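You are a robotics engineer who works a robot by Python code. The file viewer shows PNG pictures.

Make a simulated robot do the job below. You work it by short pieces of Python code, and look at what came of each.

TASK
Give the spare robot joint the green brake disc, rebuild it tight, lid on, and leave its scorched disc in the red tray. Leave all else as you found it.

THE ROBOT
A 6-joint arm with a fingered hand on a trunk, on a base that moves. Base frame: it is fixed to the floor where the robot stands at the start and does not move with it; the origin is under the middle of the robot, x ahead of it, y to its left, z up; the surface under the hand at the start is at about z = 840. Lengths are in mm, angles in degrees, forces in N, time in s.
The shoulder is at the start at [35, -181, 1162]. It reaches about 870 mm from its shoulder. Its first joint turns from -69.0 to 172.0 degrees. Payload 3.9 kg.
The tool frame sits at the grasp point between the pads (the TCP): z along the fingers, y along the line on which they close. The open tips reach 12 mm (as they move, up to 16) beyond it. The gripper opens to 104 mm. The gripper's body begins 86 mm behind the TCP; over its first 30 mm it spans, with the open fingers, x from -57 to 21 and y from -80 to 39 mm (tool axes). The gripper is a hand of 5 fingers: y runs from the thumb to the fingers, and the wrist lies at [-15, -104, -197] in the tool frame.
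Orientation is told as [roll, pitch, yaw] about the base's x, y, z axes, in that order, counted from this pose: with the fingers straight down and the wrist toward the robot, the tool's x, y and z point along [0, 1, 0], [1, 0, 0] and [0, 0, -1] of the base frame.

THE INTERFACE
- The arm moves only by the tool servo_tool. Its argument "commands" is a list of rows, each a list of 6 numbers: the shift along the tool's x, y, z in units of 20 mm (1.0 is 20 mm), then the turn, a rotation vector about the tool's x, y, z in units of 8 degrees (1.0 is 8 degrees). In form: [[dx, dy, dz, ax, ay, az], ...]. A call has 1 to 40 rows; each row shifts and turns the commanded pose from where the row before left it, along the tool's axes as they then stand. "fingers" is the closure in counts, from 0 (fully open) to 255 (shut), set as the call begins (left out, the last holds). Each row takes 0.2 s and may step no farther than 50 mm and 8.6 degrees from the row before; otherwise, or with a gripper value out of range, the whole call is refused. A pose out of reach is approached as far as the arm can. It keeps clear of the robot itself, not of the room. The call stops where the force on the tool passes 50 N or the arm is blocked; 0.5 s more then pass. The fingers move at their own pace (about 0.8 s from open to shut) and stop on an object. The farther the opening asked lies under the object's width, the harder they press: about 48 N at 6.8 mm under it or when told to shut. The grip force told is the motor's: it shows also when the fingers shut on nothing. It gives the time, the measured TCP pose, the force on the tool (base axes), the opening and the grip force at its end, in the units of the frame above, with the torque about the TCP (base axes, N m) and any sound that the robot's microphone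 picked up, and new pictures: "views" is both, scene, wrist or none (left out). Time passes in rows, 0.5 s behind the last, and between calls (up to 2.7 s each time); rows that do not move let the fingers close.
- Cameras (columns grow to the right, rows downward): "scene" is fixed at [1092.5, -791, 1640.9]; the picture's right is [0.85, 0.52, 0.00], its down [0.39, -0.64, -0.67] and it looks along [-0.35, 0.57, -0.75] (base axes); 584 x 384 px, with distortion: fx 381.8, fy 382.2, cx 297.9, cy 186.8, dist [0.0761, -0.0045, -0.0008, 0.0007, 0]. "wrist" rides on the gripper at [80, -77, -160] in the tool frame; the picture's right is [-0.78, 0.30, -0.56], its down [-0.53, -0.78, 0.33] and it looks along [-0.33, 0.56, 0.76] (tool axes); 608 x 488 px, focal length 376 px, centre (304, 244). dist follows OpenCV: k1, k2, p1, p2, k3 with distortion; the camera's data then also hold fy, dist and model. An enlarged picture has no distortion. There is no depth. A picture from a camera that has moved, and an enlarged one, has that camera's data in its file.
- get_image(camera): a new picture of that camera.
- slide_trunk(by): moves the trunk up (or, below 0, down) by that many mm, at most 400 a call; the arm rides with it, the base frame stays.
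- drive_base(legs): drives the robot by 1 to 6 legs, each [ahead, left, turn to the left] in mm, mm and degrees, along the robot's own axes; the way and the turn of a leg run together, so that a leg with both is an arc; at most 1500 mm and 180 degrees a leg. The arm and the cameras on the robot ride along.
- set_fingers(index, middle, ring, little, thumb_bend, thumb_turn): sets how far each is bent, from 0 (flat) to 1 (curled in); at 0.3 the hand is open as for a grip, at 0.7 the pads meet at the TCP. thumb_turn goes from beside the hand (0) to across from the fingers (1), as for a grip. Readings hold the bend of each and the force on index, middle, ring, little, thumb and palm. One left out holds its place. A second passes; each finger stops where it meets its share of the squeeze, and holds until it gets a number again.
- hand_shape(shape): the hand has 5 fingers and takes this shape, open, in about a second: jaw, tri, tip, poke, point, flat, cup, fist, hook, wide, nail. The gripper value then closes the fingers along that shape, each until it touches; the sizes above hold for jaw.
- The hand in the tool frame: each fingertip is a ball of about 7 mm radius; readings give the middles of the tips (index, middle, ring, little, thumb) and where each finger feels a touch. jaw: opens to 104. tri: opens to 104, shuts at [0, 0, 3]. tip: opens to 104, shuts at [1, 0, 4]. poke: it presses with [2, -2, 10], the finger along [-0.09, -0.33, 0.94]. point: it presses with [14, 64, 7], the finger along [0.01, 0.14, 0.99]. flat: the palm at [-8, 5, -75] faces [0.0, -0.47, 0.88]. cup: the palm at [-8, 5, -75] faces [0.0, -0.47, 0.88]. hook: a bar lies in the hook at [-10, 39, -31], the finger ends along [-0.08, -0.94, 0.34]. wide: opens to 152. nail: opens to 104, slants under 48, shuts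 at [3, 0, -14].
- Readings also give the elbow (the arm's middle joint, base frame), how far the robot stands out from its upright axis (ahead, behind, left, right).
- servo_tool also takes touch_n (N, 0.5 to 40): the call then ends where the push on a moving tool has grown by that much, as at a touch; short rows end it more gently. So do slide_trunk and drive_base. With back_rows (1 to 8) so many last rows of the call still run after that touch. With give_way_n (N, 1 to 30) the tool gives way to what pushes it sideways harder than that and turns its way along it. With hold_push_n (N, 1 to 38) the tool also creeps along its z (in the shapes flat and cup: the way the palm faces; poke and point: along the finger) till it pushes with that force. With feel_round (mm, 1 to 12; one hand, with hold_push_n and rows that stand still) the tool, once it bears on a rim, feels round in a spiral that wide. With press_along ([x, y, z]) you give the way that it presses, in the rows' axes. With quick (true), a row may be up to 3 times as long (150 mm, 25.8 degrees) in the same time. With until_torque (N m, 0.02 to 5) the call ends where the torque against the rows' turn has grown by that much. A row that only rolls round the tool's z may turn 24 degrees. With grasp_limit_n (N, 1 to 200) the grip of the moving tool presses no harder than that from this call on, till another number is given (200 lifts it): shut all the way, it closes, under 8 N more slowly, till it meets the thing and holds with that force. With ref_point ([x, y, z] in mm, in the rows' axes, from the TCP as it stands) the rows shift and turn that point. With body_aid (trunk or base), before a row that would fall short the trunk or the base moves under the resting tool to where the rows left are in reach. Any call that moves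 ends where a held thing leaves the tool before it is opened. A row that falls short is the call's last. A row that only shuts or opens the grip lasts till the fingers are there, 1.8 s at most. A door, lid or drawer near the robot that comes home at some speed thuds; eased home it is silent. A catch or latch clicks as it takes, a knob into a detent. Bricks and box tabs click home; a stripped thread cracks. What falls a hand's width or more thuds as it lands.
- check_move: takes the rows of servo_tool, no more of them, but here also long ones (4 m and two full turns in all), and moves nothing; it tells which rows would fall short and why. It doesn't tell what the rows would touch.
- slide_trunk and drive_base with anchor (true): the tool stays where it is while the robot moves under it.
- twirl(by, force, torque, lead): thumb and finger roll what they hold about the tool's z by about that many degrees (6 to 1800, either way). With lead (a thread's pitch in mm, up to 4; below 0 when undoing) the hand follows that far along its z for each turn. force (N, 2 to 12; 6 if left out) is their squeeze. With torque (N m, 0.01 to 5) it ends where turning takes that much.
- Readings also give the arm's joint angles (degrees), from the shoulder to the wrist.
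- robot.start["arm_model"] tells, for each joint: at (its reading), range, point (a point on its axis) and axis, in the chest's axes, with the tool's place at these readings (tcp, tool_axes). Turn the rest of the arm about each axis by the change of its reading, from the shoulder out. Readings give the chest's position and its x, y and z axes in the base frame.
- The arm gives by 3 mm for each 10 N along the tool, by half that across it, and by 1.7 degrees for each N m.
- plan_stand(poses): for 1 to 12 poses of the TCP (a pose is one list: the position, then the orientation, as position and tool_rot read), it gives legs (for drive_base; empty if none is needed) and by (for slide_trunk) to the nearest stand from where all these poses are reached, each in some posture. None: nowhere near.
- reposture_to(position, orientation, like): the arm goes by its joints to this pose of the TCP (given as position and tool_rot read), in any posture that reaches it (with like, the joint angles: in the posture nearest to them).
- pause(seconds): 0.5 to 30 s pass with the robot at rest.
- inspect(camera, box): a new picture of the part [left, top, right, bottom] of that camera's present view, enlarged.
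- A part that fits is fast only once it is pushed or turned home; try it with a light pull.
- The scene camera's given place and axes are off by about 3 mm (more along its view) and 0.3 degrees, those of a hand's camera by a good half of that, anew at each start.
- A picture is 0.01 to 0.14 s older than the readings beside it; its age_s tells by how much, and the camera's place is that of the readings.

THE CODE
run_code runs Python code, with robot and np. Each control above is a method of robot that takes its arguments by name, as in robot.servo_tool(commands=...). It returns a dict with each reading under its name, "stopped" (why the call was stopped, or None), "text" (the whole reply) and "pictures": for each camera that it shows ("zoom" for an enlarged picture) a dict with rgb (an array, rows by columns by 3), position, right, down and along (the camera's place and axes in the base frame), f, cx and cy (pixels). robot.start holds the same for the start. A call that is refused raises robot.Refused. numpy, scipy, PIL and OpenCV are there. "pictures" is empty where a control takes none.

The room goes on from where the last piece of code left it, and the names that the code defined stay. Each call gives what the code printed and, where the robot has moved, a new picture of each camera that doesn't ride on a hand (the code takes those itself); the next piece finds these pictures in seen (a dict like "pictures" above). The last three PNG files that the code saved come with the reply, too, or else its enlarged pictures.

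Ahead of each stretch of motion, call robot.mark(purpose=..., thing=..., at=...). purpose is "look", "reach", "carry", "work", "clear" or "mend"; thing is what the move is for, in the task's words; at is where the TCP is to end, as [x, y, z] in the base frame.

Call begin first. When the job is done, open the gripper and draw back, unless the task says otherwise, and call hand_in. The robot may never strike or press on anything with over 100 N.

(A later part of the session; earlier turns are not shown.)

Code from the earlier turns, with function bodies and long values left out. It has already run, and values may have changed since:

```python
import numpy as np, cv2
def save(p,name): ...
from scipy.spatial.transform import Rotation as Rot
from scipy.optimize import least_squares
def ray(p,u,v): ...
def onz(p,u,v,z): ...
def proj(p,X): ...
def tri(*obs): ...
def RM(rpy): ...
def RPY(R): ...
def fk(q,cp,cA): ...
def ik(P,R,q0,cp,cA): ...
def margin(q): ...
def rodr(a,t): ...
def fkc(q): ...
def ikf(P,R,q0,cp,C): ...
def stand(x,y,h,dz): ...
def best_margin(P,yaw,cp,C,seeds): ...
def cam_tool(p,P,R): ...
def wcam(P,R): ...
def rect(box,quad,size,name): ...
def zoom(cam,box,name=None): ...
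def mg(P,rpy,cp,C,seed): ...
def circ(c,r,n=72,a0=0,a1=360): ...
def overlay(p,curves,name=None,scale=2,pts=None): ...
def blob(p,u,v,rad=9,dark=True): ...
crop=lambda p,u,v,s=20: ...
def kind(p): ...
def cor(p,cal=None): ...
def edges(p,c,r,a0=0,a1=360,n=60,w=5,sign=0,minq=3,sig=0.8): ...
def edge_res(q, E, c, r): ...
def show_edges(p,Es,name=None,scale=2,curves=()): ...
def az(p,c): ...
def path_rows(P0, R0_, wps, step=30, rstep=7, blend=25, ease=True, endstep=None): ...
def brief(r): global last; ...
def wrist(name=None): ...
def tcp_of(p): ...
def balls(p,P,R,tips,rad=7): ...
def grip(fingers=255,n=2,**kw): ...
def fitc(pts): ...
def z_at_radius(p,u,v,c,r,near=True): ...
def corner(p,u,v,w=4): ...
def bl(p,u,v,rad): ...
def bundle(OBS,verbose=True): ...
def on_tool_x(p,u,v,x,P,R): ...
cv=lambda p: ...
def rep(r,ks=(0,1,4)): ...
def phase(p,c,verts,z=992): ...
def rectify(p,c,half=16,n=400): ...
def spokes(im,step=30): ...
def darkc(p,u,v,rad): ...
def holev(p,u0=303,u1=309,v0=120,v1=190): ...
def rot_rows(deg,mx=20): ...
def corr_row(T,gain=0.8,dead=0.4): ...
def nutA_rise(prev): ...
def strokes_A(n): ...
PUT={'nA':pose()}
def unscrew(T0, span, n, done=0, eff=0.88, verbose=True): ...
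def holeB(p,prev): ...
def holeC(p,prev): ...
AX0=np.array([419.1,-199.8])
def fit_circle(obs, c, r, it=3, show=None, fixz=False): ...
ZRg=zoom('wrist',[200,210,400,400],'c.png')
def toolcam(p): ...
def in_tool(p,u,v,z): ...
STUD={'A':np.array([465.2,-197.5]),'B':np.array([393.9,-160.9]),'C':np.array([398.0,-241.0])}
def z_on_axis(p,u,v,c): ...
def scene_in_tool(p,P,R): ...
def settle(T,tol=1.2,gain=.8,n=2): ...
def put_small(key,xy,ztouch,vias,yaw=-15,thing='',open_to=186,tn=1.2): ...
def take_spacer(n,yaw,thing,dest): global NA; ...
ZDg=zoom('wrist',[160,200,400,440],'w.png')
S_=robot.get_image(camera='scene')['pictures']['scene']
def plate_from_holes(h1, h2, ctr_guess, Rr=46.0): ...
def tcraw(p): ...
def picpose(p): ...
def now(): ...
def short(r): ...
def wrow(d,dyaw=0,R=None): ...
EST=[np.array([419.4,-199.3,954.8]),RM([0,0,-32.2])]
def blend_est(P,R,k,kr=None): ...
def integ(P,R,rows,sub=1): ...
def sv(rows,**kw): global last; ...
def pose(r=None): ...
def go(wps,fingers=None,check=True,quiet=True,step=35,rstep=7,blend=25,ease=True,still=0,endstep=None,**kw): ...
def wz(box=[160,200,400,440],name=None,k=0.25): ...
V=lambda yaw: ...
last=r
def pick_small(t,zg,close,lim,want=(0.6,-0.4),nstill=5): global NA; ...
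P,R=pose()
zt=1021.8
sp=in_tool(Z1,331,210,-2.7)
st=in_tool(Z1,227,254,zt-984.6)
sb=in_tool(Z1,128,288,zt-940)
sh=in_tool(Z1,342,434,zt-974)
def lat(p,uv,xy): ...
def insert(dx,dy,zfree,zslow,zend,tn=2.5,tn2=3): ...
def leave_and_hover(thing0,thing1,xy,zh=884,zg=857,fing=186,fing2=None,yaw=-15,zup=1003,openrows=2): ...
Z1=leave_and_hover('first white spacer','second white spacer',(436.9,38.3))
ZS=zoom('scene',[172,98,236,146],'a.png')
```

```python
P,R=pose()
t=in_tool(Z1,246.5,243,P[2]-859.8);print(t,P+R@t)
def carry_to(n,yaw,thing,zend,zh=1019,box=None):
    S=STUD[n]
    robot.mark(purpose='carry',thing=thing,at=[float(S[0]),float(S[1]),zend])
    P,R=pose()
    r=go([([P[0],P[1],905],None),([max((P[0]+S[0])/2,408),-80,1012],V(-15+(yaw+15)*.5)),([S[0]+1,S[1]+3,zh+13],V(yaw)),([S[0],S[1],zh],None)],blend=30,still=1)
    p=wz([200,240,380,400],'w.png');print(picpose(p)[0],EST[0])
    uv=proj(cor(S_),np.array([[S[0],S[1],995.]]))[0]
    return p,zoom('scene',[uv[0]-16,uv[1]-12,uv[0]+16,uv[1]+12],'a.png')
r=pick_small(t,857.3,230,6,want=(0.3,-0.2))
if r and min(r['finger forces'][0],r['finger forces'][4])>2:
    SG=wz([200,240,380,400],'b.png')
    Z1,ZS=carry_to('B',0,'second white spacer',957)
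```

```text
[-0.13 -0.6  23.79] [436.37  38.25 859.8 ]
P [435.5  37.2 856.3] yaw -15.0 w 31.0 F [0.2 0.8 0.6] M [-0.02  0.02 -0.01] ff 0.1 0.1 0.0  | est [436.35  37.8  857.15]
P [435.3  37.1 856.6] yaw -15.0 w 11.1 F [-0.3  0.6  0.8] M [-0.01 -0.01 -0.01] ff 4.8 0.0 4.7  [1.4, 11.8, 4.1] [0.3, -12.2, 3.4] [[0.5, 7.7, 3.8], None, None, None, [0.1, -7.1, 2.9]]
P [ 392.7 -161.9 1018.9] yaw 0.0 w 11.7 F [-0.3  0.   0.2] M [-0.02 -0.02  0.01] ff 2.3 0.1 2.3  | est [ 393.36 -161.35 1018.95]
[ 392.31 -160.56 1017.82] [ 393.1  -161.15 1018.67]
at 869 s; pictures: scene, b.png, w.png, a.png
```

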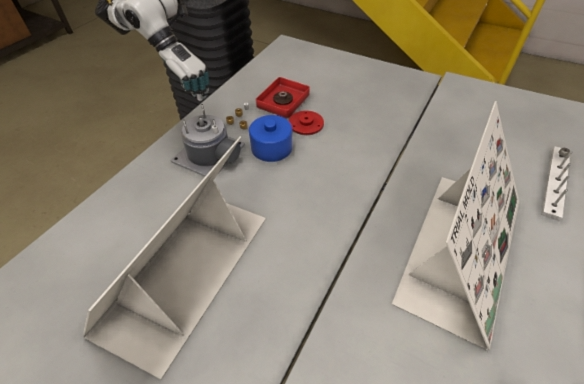

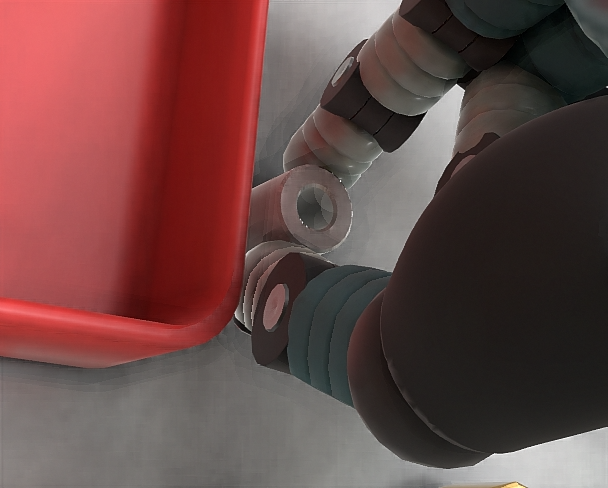

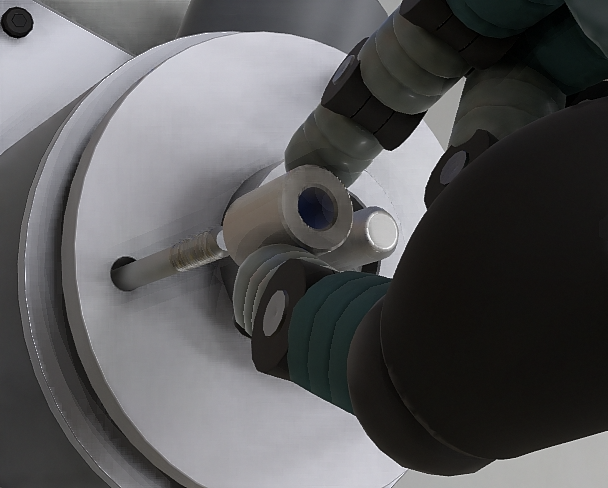

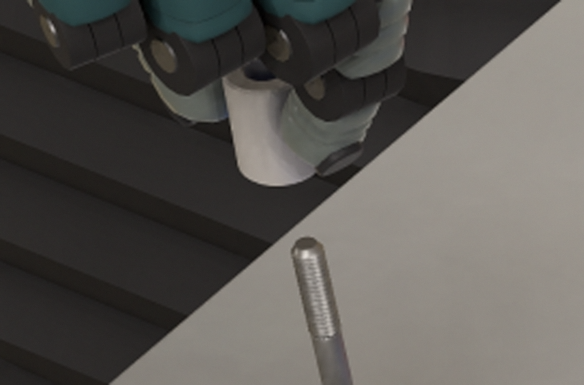

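```python
P,R=pose();zt=1018.5
sp=in_tool(Z1,317.5,208,-2.9);st=in_tool(Z1,226,240,zt-984.6);sb=in_tool(Z1,125,274,zt-940);sh=in_tool(Z1,381,231,zt-974)
print(sp,st,sb,sh,np.linalg.norm((sh-st)[:2]),'by pose',R.T@(np.r_[STUD['B'],P[2]]-P),R.T@(np.r_[AX0[:2],P[2]]-P))
overlay(toolcam(Z1),[circ(sp,7.25,30),circ(sp+[0,0,20],7.25,30),circ([st[0],st[1],zt-984.6],2,16)],'w.png',2);
print(lat(ZS,(307,243),STUD['B']),lat(ZS,(239,168),STUD['B']),lat(ZS,(224,85),STUD['B']))
e=R@(st-sp);print('world err',e[:2],e[:2]@lat(ZS,(307,243),STUD['B'])[1])
```

```text
[ 1.58 -0.38 -2.9 ] [-0.23  2.14 33.9 ] [ 1.1   2.13 78.5 ] [-38.29  26.51  44.5 ] 45.189067749826215 by pose [0.25 0.8  0.  ] [-38.65  25.99   0.02]
(-0.10408518035963882, array([0.67, 0.74])) (-8.855832551078619, array([0.66, 0.75])) (-8.177421004118532, array([0.66, 0.75]))
world err [ 2.57 -1.81] 0.3794647743013872
at 869 s; pictures: w.png
```

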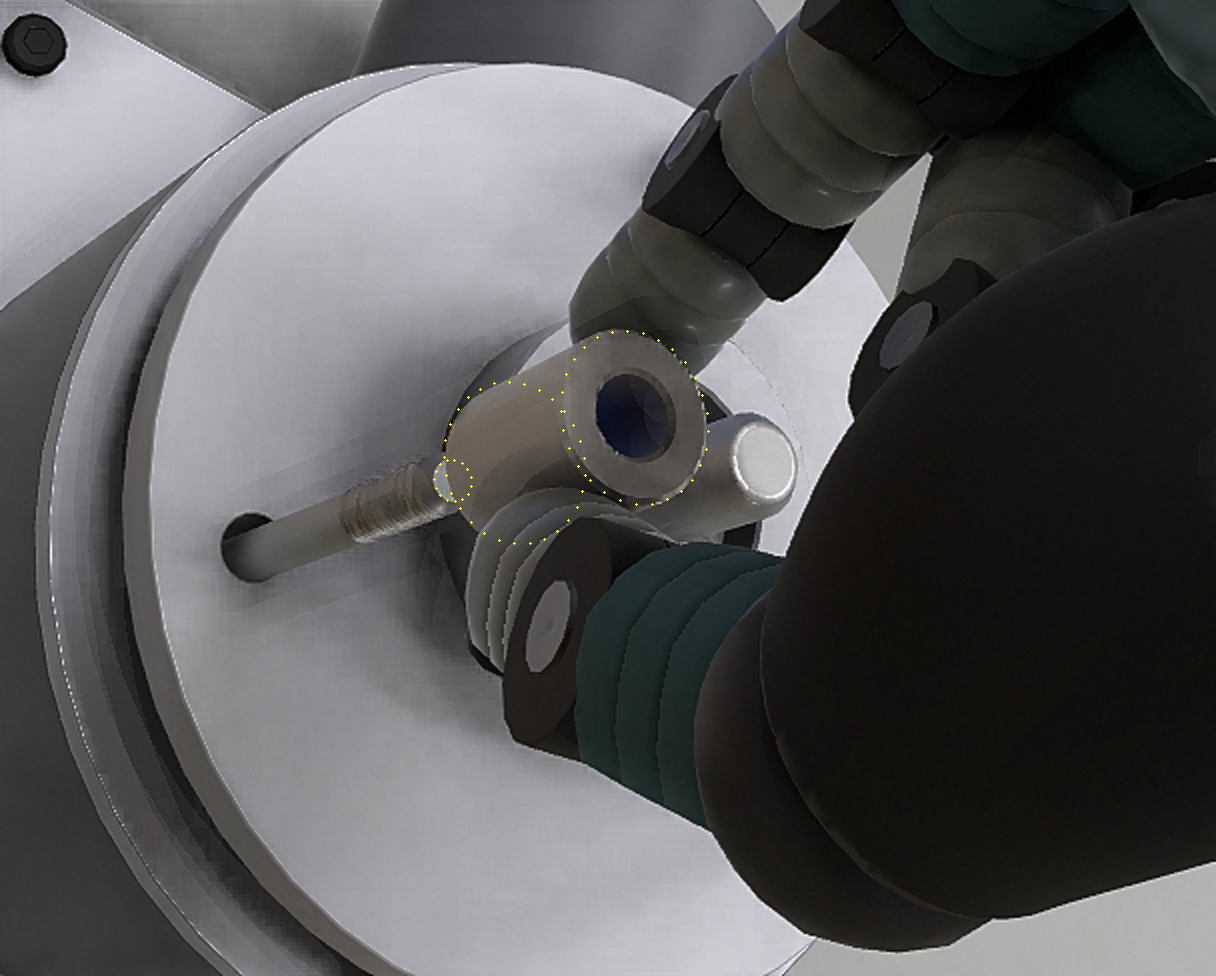

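```python
u=np.array([0.74,-0.67]);n_=np.array([0.67,0.74])
s0=onz(cor(ZS),307,243,984.6)
for zt in (1017,1018,1019,1020):
    st=in_tool(Z1,226,240,zt-984.6);e=(R@(st-sp))[:2]
    b=onz(cor(ZS),277,185,zt-17.1)[:2]-7.25*u
    print(zt,'wrist',e@u,e@n_,'scene',(s0[:2]-b)@u,(s0[:2]-b)@n_)
```

```text
1017 wrist 2.236617493924765 0.4129191845822094 scene 4.070806228544982 2.912689401166532
1018 wrist 2.818638303811654 0.39344321086093337 scene 2.611366222386367 2.905835573011237
1019 wrist 3.4006591136985325 0.3739672371396475 scene 1.151926216227599 2.8989817448561106
1020 wrist 3.982679923585411 0.35449126341836174 scene -0.307513789931093 2.8921279167009
at 869 s; pictures: none, as the robot has not moved
```

```python
EST[0][2]=1018.0
r=insert(-1.15,2.6,1005,994,956.3)
Z1=wz([200,240,380,400],'w.png'); ZS=zoom('scene',[180,100,228,136],'a.png')
```

```text
P [ 397.6 -163.7 1008.5] yaw 0.0 w 11.2 F [-0.2  0.2  0.3] M [0.02 0.   0.03] ff 2.2 0.0 2.1  | est [ 395.98 -162.51 1005.52]
P [ 396.7 -163.3  994.5] yaw 0.0 w 10.1 F [-0.9 -0.9 -0.7] M [-0.02  0.02 -0.02] ff 1.9 0.0 2.6  | est [ 395.85 -162.45  994.08]
P [ 398.6 -164.2  956.7] yaw 0.0 w 9.8 F [-2.8  0.3  1.2] M [0.01 0.02 0.03] ff 0.5 0.0 2.7  | est [ 396.13 -162.59  956.36]
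at 875 s; pictures: scene, w.png, a.png
```

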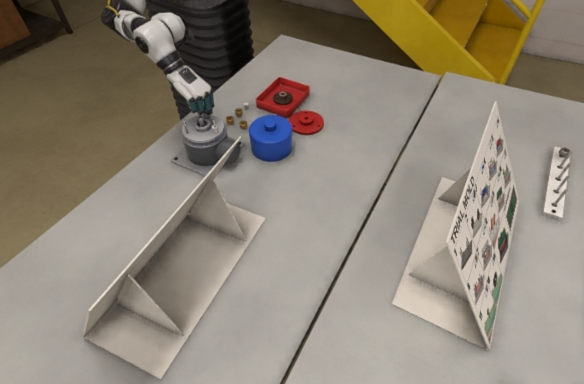

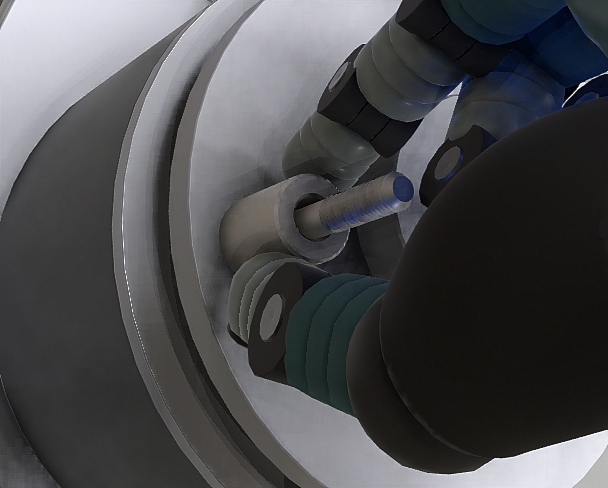

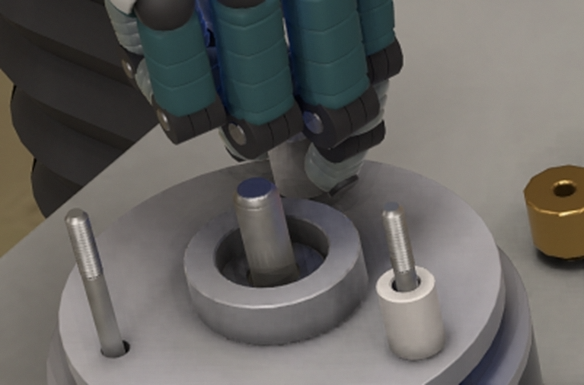

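```python
EST[0][:2]=[397.3,-163.0]
Z1=leave_and_hover('second white spacer','third white spacer',(384,38.4))
ZS=zoom('scene',[172,98,236,146],'a.png')
```

```text
P [ 398.6 -164.2 1001.6] yaw 0.0 w 26.8 F [-0.4  0.9  0.2] M [-0.07  0.    0.  ] ff 0.0 0.0 0.0  | est [ 397.5  -163.18 1002.79]
P [383.8  40.6 886. ] yaw -14.6 w 26.9 F [-0.4 -0.8  0. ] M [ 0.02 -0.01  0.02] ff 0.0 0.1 0.0  | est [383.91  39.39 884.9 ]
[383.91  41.03 884.09] [383.91  39.8  884.7 ]
at 880 s; pictures: scene, w.png, a.png
```

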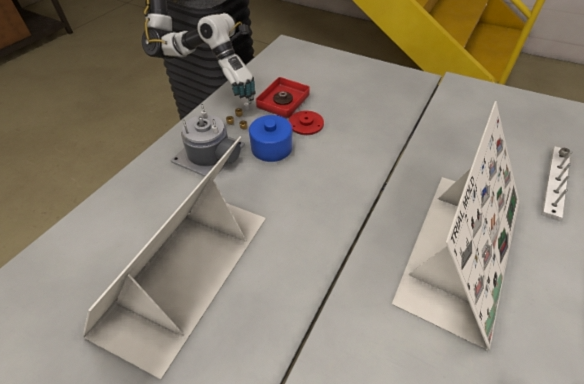

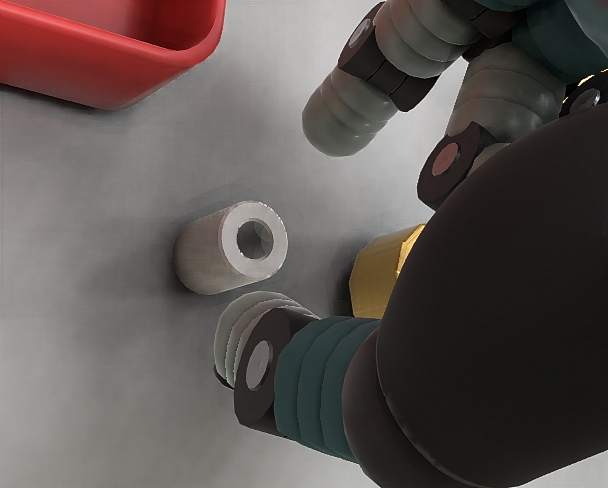

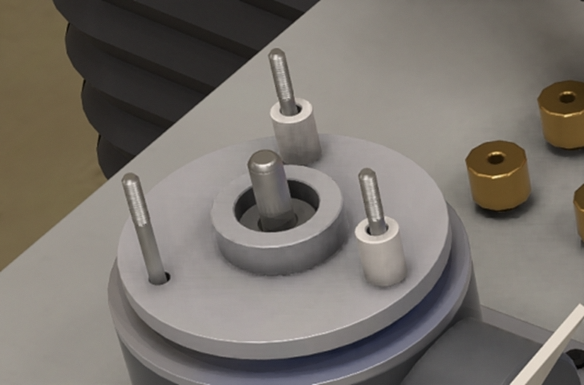

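```python
P,R=pose()
t=in_tool(Z1,255,240,P[2]-859.8);print(t,P+R@t)
r=pick_small(t,857.3,230,6,want=(0.3,-0.2))
if r and min(r['finger forces'][0],r['finger forces'][4])>2:
    SG=wz([200,240,380,400],'b.png')
    Z1,ZS=carry_to('C',-30,'third white spacer',957,zh=1020)
```

```text
[-2.    1.22 24.9 ] [384.56  37.54 859.8 ]
P [383.   37.2 858.7] yaw -14.6 w 26.9 F [-0.2 -0.5 -0.2] M [ 0.02 -0.01  0.02] ff 0.0 0.1 0.1  | est [384.44  37.21 857.51]
P [383.2  37.2 859. ] yaw -14.6 w 11.4 F [-0.2  0.5 -0.6] M [ 0.02 -0.01  0.  ] ff 2.2 0.1 2.0  [1.1, 11.8, 3.9] [0.1, -13.8, 2.8] [[-0.7, 5.7, 3.4], None, None, None, [-0.6, -8.6, 2.8]]
at 883 s; pictures: scene
```

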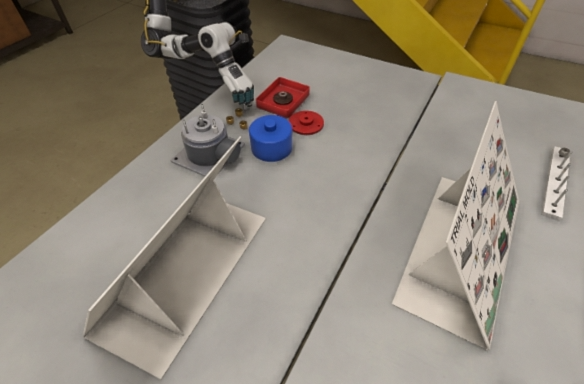

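```python
SG=wz([200,240,380,400],'b.png');print(picpose(SG)[0])
```

```text
[382.61  37.45 858.31]
at 883 s; pictures: b.png
```

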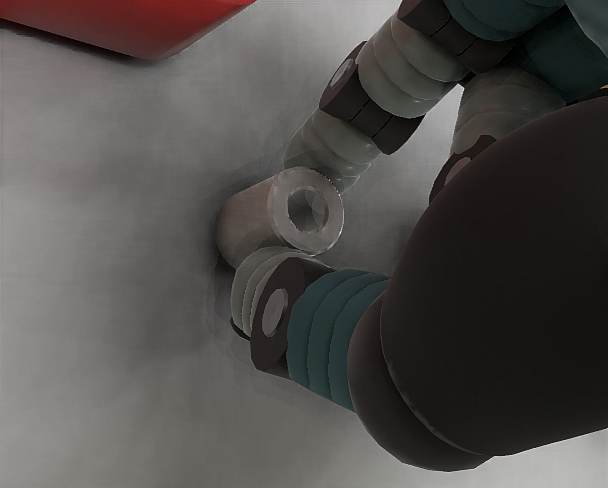

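```python
Z1,ZS=carry_to('C',-30,'third white spacer',958,zh=1022)
```

```text
P [ 393.  -243.1 1022.3] yaw -30.1 w 8.8 F [-0.8 -0.2  0.3] M [-0.01 -0.02  0.01] ff 5.0 0.0 5.0  | est [ 395.75 -241.94 1022.13]
[ 393.38 -241.62 1021.69] [ 395.16 -241.86 1022.02]
at 887 s; pictures: scene, w.png, a.png
```

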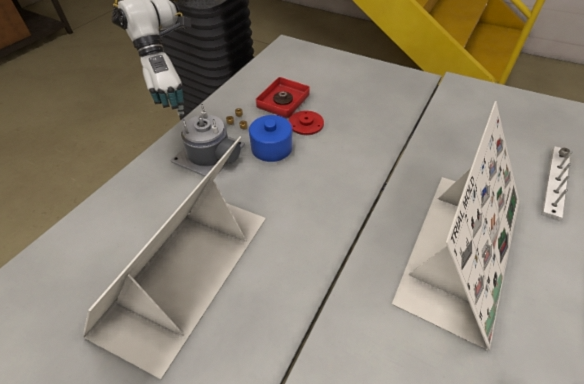

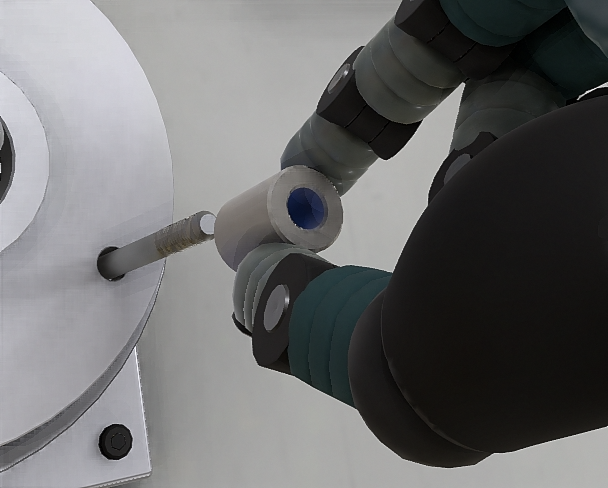

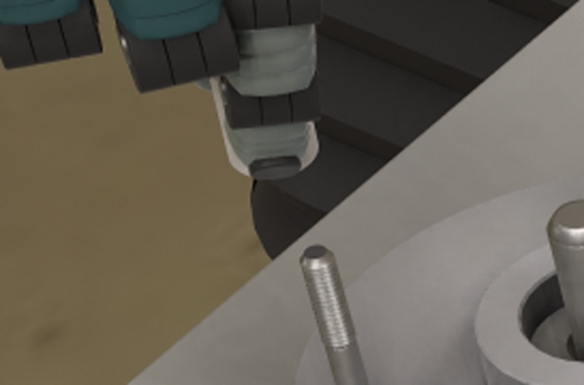

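```python
P,R=pose();zt=1022.0
sp=in_tool(Z1,307,208,-1.3);st=in_tool(Z1,208.5,224,zt-984.6);sb=in_tool(Z1,111,264,zt-940)
print(sp,st,sb,'by pose',R.T@(np.r_[STUD['C'],P[2]]-P))
overlay(toolcam(Z1),[circ(sp,7.25,30),circ(sp+[0,0,20],7.25,30),circ([st[0],st[1],zt-984.6],2,16)],'w.png',2);
l0,n_=lat(ZS,(315,252),STUD['C']);print(l0,lat(ZS,(229,160),STUD['C']),lat(ZS,(319,150),STUD['C']))
e=R@(st-sp);print('world err',e[:2],e[:2]@n_)
```

```text
[ 2.64 -0.58 -1.3 ] [ 3.    4.68 37.4 ] [ 3.92  3.8  82.  ] by pose [2.17 2.03 0.  ]
-0.06473382588599513 (-9.708197511303254, array([0.61, 0.79])) (5.049226110401789, array([0.63, 0.78]))
world err [ 4.79 -2.29] 1.1816576502589362
at 887 s; pictures: w.png
```

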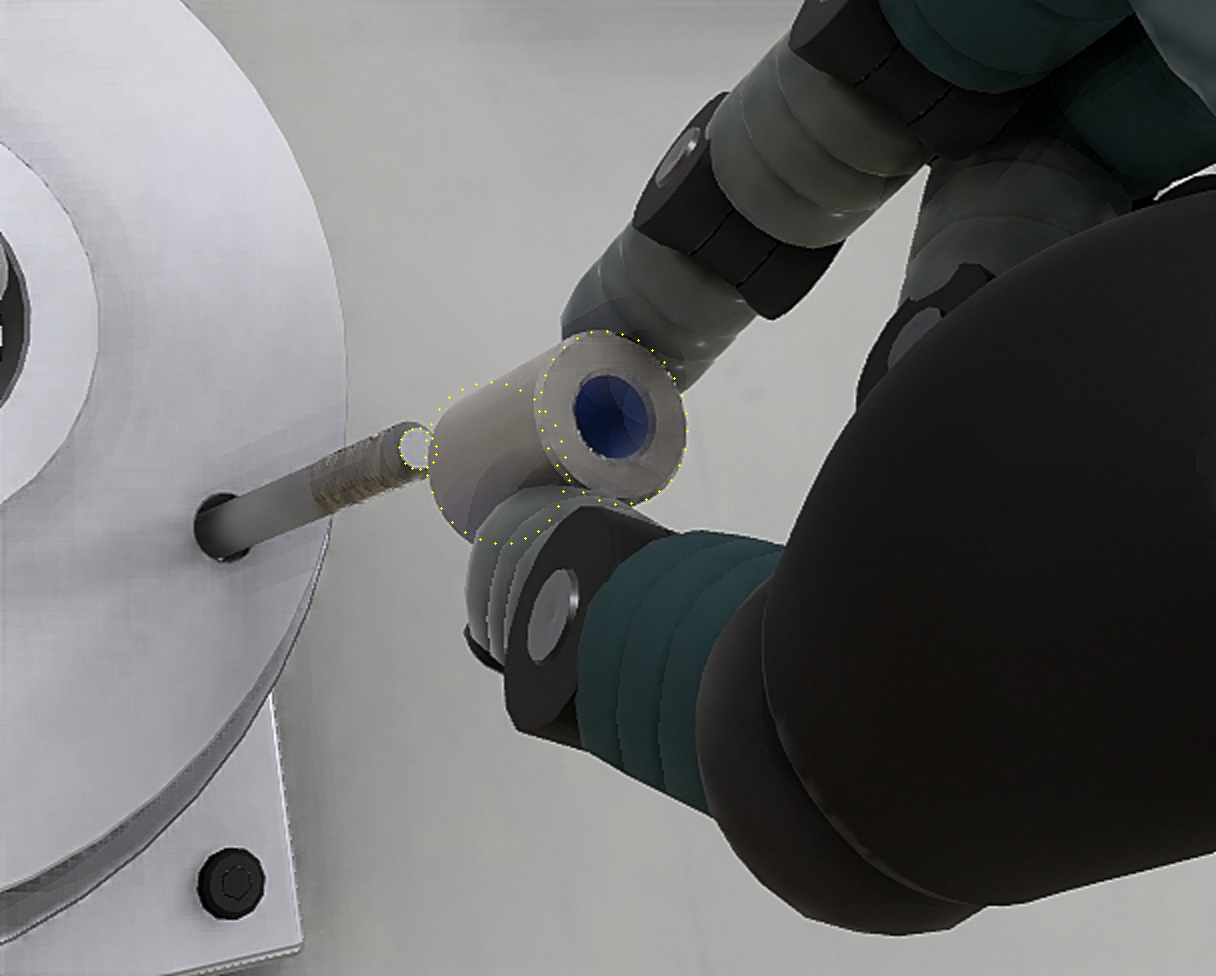

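```python
R=pose()[1]
r=sv([wrow([2.2,-0.8,-5],0,R),wrow([1.6,-0.6,-6],0,R),wrow([0,0,-4],0,R),[0]*6]);print(short(r))
Z1=wz([200,240,380,400]);print(picpose(Z1)[0],EST[0])
uv=proj(cor(S_),np.array([[*STUD['C'],995.]]))[0];ZS=zoom('scene',[uv[0]-16,uv[1]-12,uv[0]+16,uv[1]+12],'a.png')
zt=(r['position'][2]+picpose(Z1)[0][2]+1007)/3
spb=sp+[0,-0.5,0]
overlay(toolcam(Z1),[circ(sp,7.25,30),circ([spb[0],spb[1],zt-940],4,20),circ([spb[0],spb[1],zt-972],3,20),circ([spb[0],spb[1],zt-955],3,20)],'w.png',2);print(zt)
```

```text
P [ 400.6 -244.8 1005.1] yaw -30.1 w 7.6 F [ 0.5  0.1 -0.9] M [ 0.   -0.02  0.01] ff 1.5 0.0 1.4 
[ 400.14 -242.44 1004.95] [ 399.44 -243.23 1006.29]
1005.6817521413333
at 888 s; pictures: scene, a.png, w.png
```

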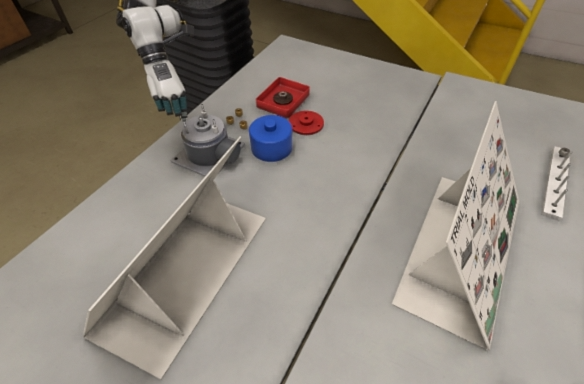

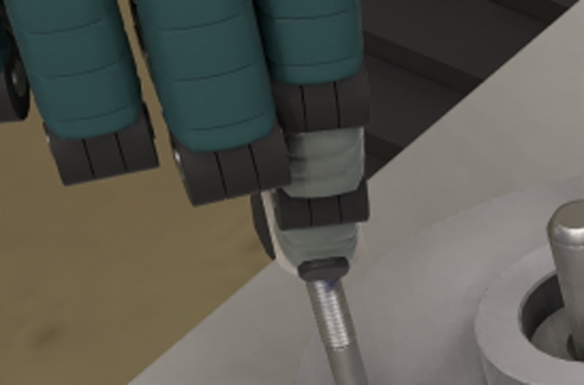

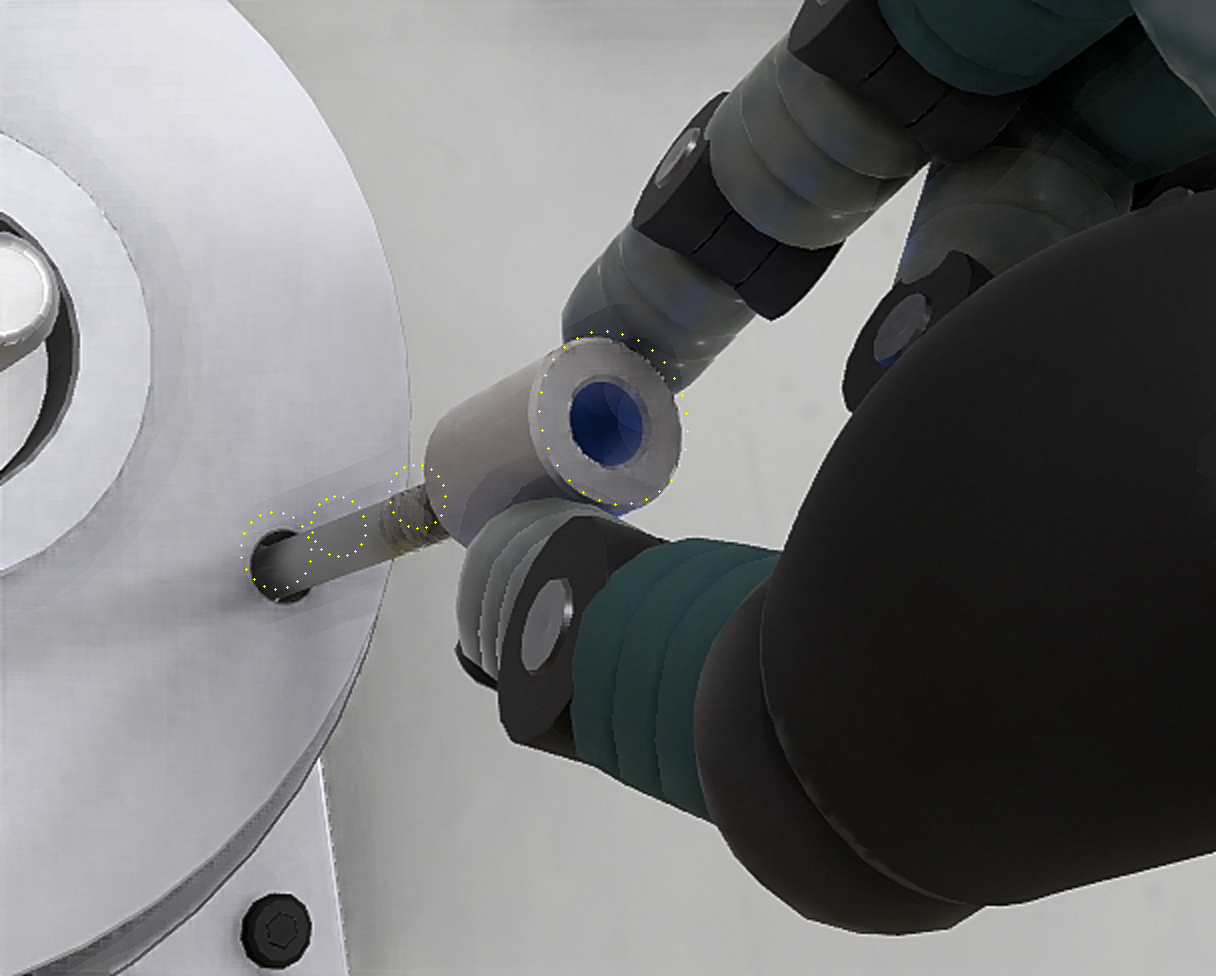

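```python
EST[0][2]=1005.4
P,R=pose();T=P+R@np.array([-0.6,-0.4,0])
r=go([([T[0],T[1],1003.5],None),([T[0],T[1],995],None)],step=1.5,ease=False,touch_n=2.5,check=False,blend=1)
if not r['stopped']:
    r=go([([T[0],T[1],957.8],None)],step=4,ease=False,touch_n=3,check=False)
Z1=wz([200,240,380,400],'w.png'); ZS=zoom('scene',[172,104,220,140],'a.png')
```

```text
P [ 401.  -244.5  995. ] yaw -30.1 w 7.6 F [-0.8  0.1  0.1] M [ 0.   -0.01  0.04] ff 1.2 0.0 2.1  | est [ 399.12 -243.69  995.  ]
P [ 398.4 -243.1  958.7] yaw -30.1 w 8.8 F [-0.8 -1.4 -0.1] M [ 0.03  0.01 -0.01] ff 1.2 0.1 1.9  | est [ 398.73 -243.48  957.93]
at 893 s; pictures: scene, w.png, a.png
```

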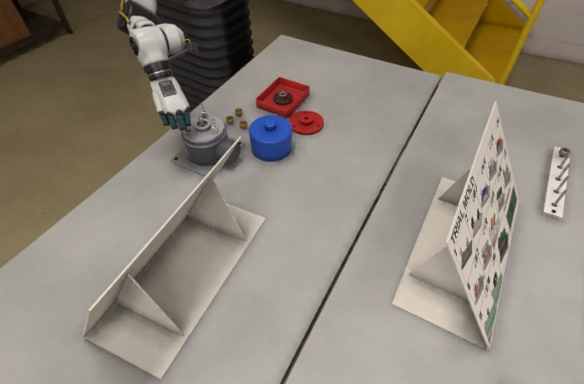

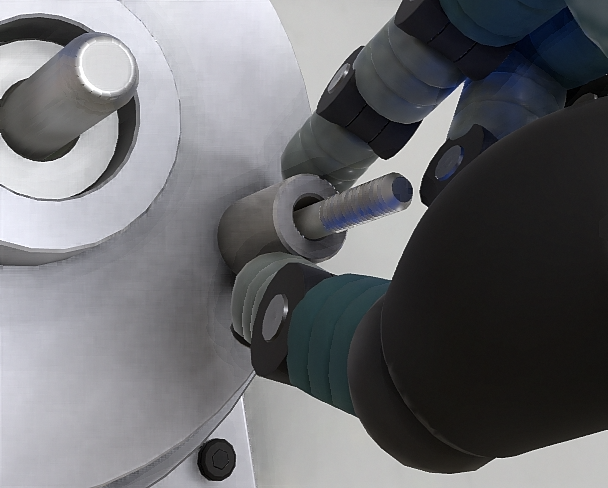

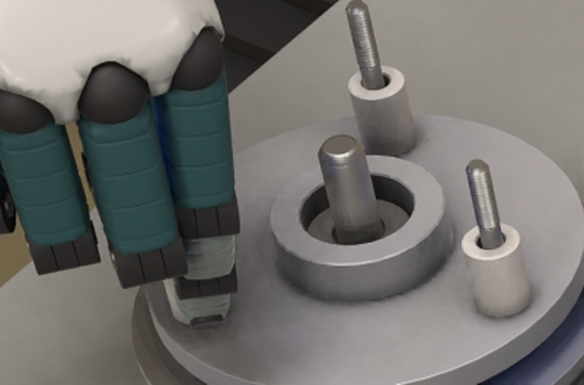

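```python
P,R=pose()
robot.mark(purpose='clear',thing='third white spacer',at=[float(P[0]),float(P[1]),1008])
sv([[0]*6]*2,fingers=186)
go([([P[0],P[1],1008],None)],step=14,ease=False,check=False)
robot.mark(purpose='reach',thing='red plate',at=[599,75,863])
r=robot.hand_shape(shape='tri');last=r
print(PUT['red'][0])
r=go([([408,-215,1020],V(-31)),([500,-70,1012],V(-33)),([599,75,960],V(-33)),([599,75,886],None)],fingers=118,blend=40,still=1)
Z1=wz([140,200,380,440],'w.png');print(picpose(Z1)[0],EST[0]); ZS=zoom('scene',[172,98,236,146],'a.png')
save(ZRg,'b.png')
```

```text
P [ 398.6 -245.  1009. ] yaw -30.1 w 25.4 F [ 0.5 -0.8  0. ] M [-0.01  0.01 -0.02] ff 0.0 0.0 0.0  | est [ 398.96 -243.71 1008.15]
[598.9  74.9 863.2]
P [599.7  75.8 886.7] yaw -32.9 w 55.1 F [-0.1 -0.4 -0.2] M [ 0.02 -0.02  0.02] ff 0.0 0.0 0.1  | est [599.32  75.36 886.32]
[600.3   76.46 884.35] [599.56  75.64 885.82]
at 900 s; pictures: scene, w.png, a.png, b.png
```

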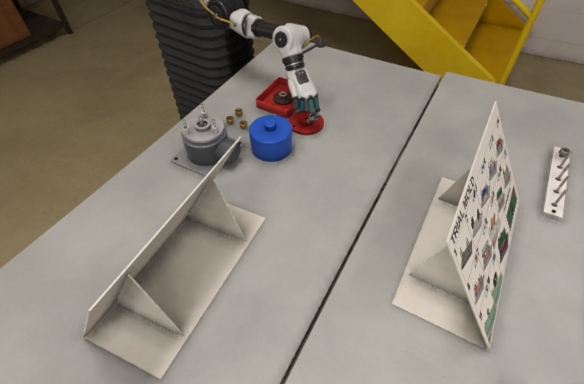

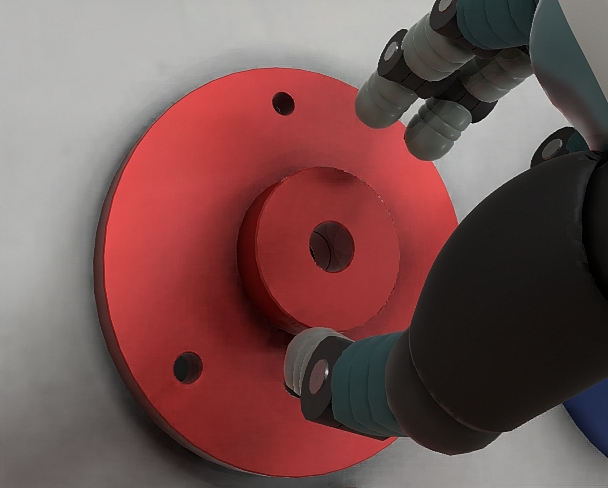

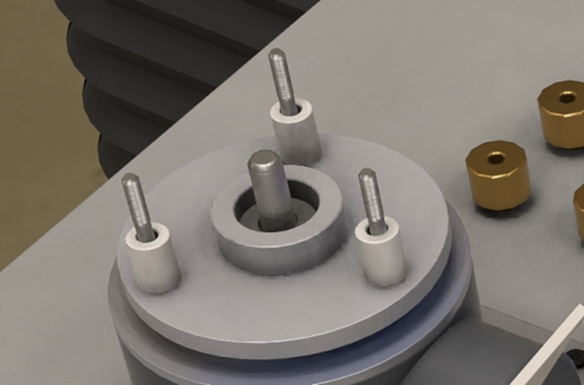

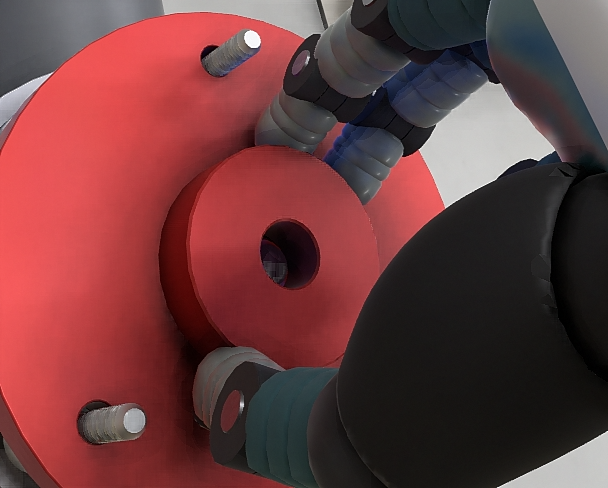

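```python
P,R=pose()
t1=in_tool(Z1,283.5,103.5,P[2]-850);t2=in_tool(Z1,188,367.5,P[2]-850);tr=in_tool(Z1,331.5,246.5,P[2]-863)
print(t1,t2,tr,plate_from_holes(t1,t2,tr),P+R@tr)
r=pick_small(tr,863.3,156,7,want=(-0.4,-0.4),nstill=4)
if r and r['finger forces'][4]>1 and np.linalg.norm(r['ft_force'])<8:
    r=sv([[0]*6]*2,fingers=178,grasp_limit_n=20);print(short(r))
RG=wz(name='w.png')
```

```text
[24.58 36.71 35.82] [ 17.77 -42.39  35.82] [-1.46 -1.13 22.82] (array([-1.66, -0.88]), np.float64(79.39382642832454), [55.1, -64.9]) [597.79  75.03 863.  ]
P [598.5  73.3 862.3] yaw -32.9 w 55.1 F [0.3 0.  0.2] M [-0.03  0.    0.  ] ff 0.1 0.0 0.1  | est [598.39  74.87 863.15]
P [598.5  73.5 862.6] yaw -32.8 w 39.0 F [ 0.4 -0.4  0.5] M [-0.03  0.03  0.01] ff 1.3 1.2 1.5  [8.9, 26.9, 4.5] [0.7, -28.2, 3.1] [[6.2, 23.1, 3.9], [-5.9, 20.6, 4.3], None, None, [0.7, -22.9, 2.6]]
P [598.4  73.7 862.2] yaw -32.8 w 35.5 F [ 0.5  1.1 -0.5] M [ 0.   -0.01  0.05] ff 9.7 8.9 19.0
at 905 s; pictures: scene, w.png
```

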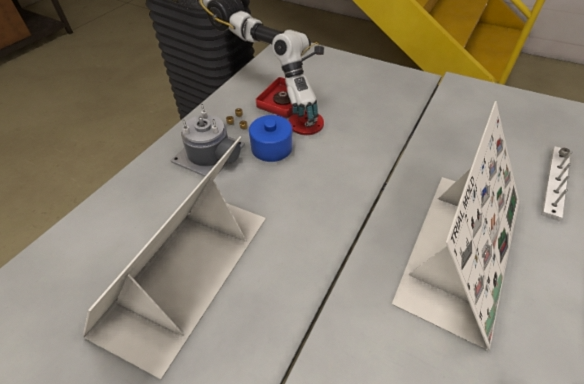

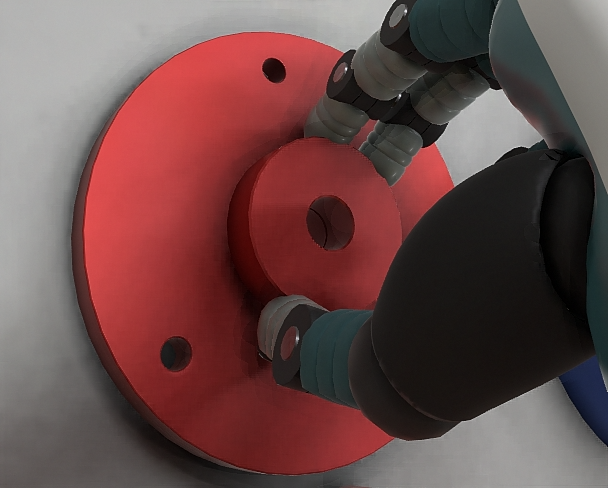

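```python
tA=in_tool(RG,274,70,12.5);tB=in_tool(RG,176.5,353,12.5);c,L,ang=plate_from_holes(tA,tB,np.zeros(3));print(c,L,ang)
yaw=2.8-90+ang[0];T=np.r_[AX0[:2],0]-RM(V(yaw))@np.r_[c,0];print(yaw,T)
robot.mark(purpose='carry',thing='red plate',at=[float(T[0]),float(T[1]),983])
P,R=pose()
r=go([([P[0],P[1],930],None),([560,25,1005],V(yaw)),([T[0]+4,T[1]+6,1030],None),([T[0],T[1],1013],None)],blend=30,still=1)
Z1=wz([130,200,400,470],'w.png');print(picpose(Z1)[0],EST[0]); ZS=zoom('scene',[172,88,236,136],'a.png')
```

```text
[0.78 0.07] 79.25034907482832 [55.0, -65.0]
-32.2 [ 418.62 -200.43    0.  ]
P [ 416.8 -202.1 1013.7] yaw -32.3 w 34.6 F [-0.6  0.3 -5.2] M [ 0.    0.01 -0.01] ff 10.1 9.0 18.5  | est [ 417.8  -201.18 1013.31]
[ 416.23 -201.32 1014.81] [ 417.41 -201.21 1013.69]
at 908 s; pictures: scene, w.png, a.png
```

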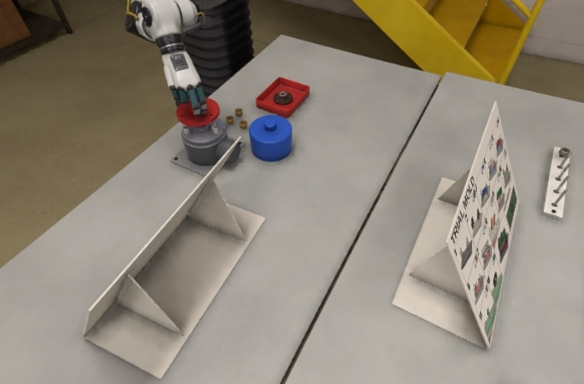

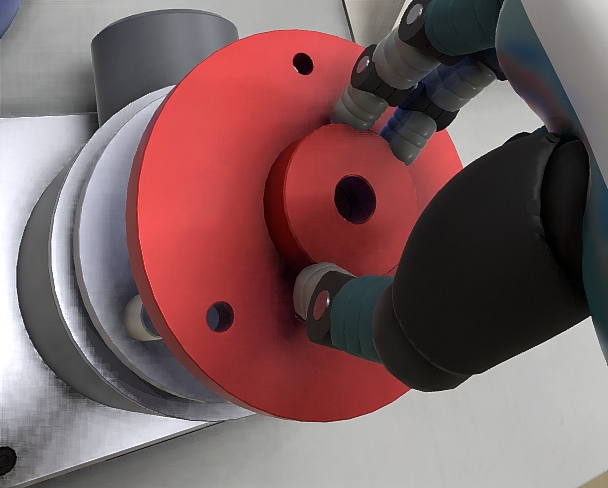

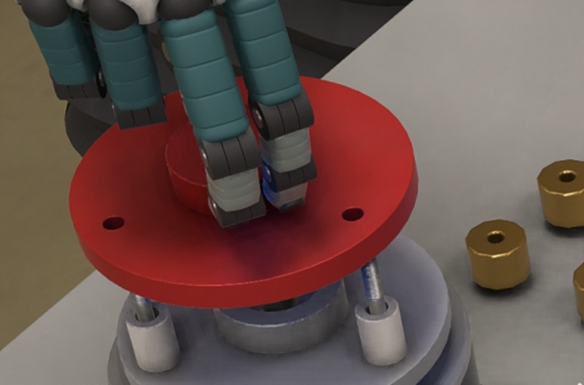

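```python
P,R=pose()
tA=in_tool(Z1,302.5,63.5,12.5);tB=in_tool(Z1,220,317,12.5);c,L,ang=plate_from_holes(tA,tB,np.zeros(3));print(c,L,ang)
def fit_rim(p,c0,r,a0,a1,w=6,fixr=True,show=None):
    q=tcraw(p);x=np.array([c0[0],c0[1],r],float)
    for k in range(3):
        E=edges(q,[x[0],x[1],c0[2]],x[2],a0,a1,50,w if k==0 else 2.5)
        X=np.array([onz(cor(q),u,v,c0[2])[:2] for u,v in E])
        s=least_squares(lambda y:np.r_[np.linalg.norm(X-y[:2],axis=1)-y[2],(y[2]-r)*(10 if fixr else 1e-3)],x,loss='soft_l1',f_scale=.15);x=s.x
    if show: overlay(cor(q),[circ([x[0],x[1],c0[2]],x[2],144)],show,2,np.c_[X,np.full(len(X),c0[2])])
    return x,np.sqrt(np.mean(s.fun**2)),len(E)
Pp,Rp=picpose(ZDg);print('ref',fit_rim(ZDg,[-0.6,-1.2,944.3-923],63.5,-50,90,6,False), in_tool(ZDg,403,200,944.3-974))
for zt in (1013,1014,1015):
    A_=R.T@(np.r_[AX0[:2],923]-P);A_[2]=zt-923
    x=fit_rim(Z1,A_,63.6,-95,55,5,True,'w.png' if zt==1014 else None)
    e=(R@np.r_[x[0][:2]-c,0])[:2]
    hA=onz(cor(ZS),353,214,zt-12.5);hC=onz(cor(ZS),113,223.5,zt-12.5)
    print(zt,x,'wrist err',e,'scene err',np.array([465.28,-198.1])-hA[:2],np.array([398.96,-241.73])-hC[:2])
```

```text
[ 0.62 -0.22] 79.01302072237364 [54.1, -65.9]
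ref (array([-0.91, -0.27, 63.91]), np.float64(0.1430509089028932), 50) [  0.    -0.71 -29.7 ]
1013 (array([ 1.9 ,  3.09, 63.61]), np.float64(0.16148729426688052), 44) wrist err [ 3.48 -0.68] scene err [1.72 0.43] [0.41 2.48]
1014 (array([ 1.88,  3.34, 63.61]), np.float64(0.20059787107259802), 44) wrist err [ 3.69 -0.83] scene err [0.74 1.36] [-0.67  3.34]
1015 (array([ 1.87,  3.71, 63.61]), np.float64(0.42533296027525125), 21) wrist err [ 3.99 -1.03] scene err [-0.24  2.28] [-1.75  4.19]
at 908 s; pictures: w.png
```

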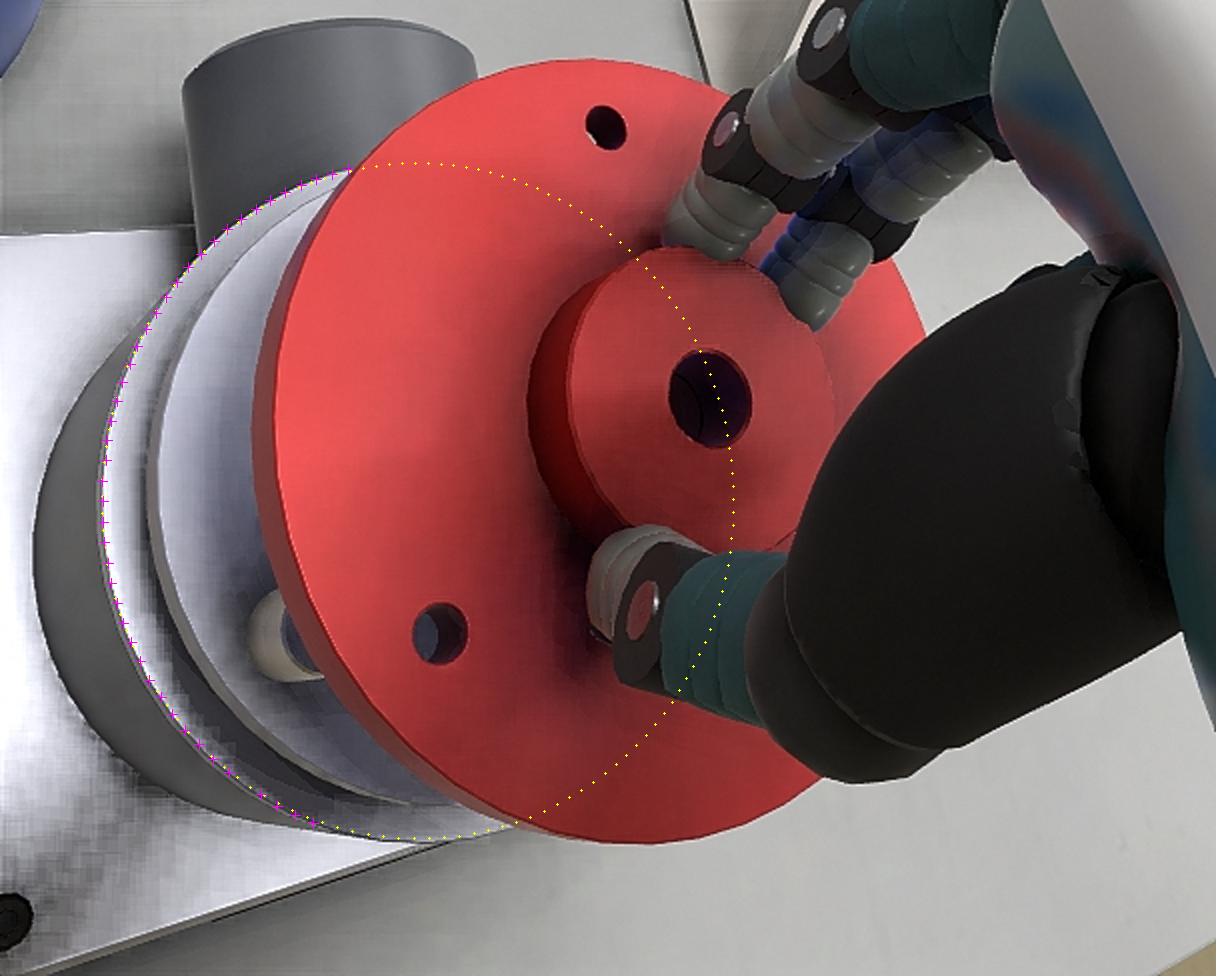

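```python
def plate_pose(p,holes,ctr,x0=None,rim=(-110,70),show=None,rr=58.,zt=12.5,zh=-0.5):
    q=tcraw(p);qc=cor(q)
    x=np.array([0.7,0,0,0,0,55.]) if x0 is None else x0
    def pts(x,L):
        Rm=Rot.from_euler('xy',x[3:5],degrees=True).as_matrix()@Rot.from_euler('z',x[5],degrees=True).as_matrix()
        return np.array(L)@Rm.T+x[:3]
    H=[[46,0,zt],[-23,-39.84,zt],[0,0,zh]]
    E=edges(q,[0.7,0,zt],rr,rim[0],rim[1],60,4)
    def f(x):
        r1=(proj(qc,pts(x,H))-np.array(holes+[ctr])).ravel()
        C=proj(qc,pts(x,circ([0,0,zt],rr,1440)))
        d=np.linalg.norm(C[None]-E[:,None],axis=2);k=d.argmin(1);tg=C[(k+1)%1440]-C[k-1];tg/=np.linalg.norm(tg,axis=1)[:,None]
        r2=np.cross(tg,E-C[k])
        return np.r_[r1*2,r2]
    s=least_squares(f,x,loss='soft_l1',f_scale=.7,diff_step=None)
    if show: overlay(qc,[pts(s.x,circ([0,0,zt],rr,144)),pts(s.x,circ([0,0,zt+10],rr,144)),pts(s.x,circ([0,0,zh],22.9,72))],show,2)
    return s.x,np.sqrt(np.mean(s.fun**2)),pts(s.x,[[0,0,zt+10]])[0]
print(plate_pose(RG,[(274,70),(176.5,353)],(331,222.5),show='a.png'))
print(plate_pose(Z1,[(302.5,63.5),(220,317)],(355,199),show='b.png'))
```

```text
(array([-0.06,  0.64,  1.7 ,  0.  ,  0.83, 55.03]), np.float64(1.0207547427536454), array([ 0.27,  0.64, 24.2 ]))
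(array([-0.47,  0.73,  2.4 ,  0.17,  1.05, 54.05]), np.float64(1.628380183743896), array([-0.06,  0.66, 24.89]))
at 908 s; pictures: a.png, b.png
```

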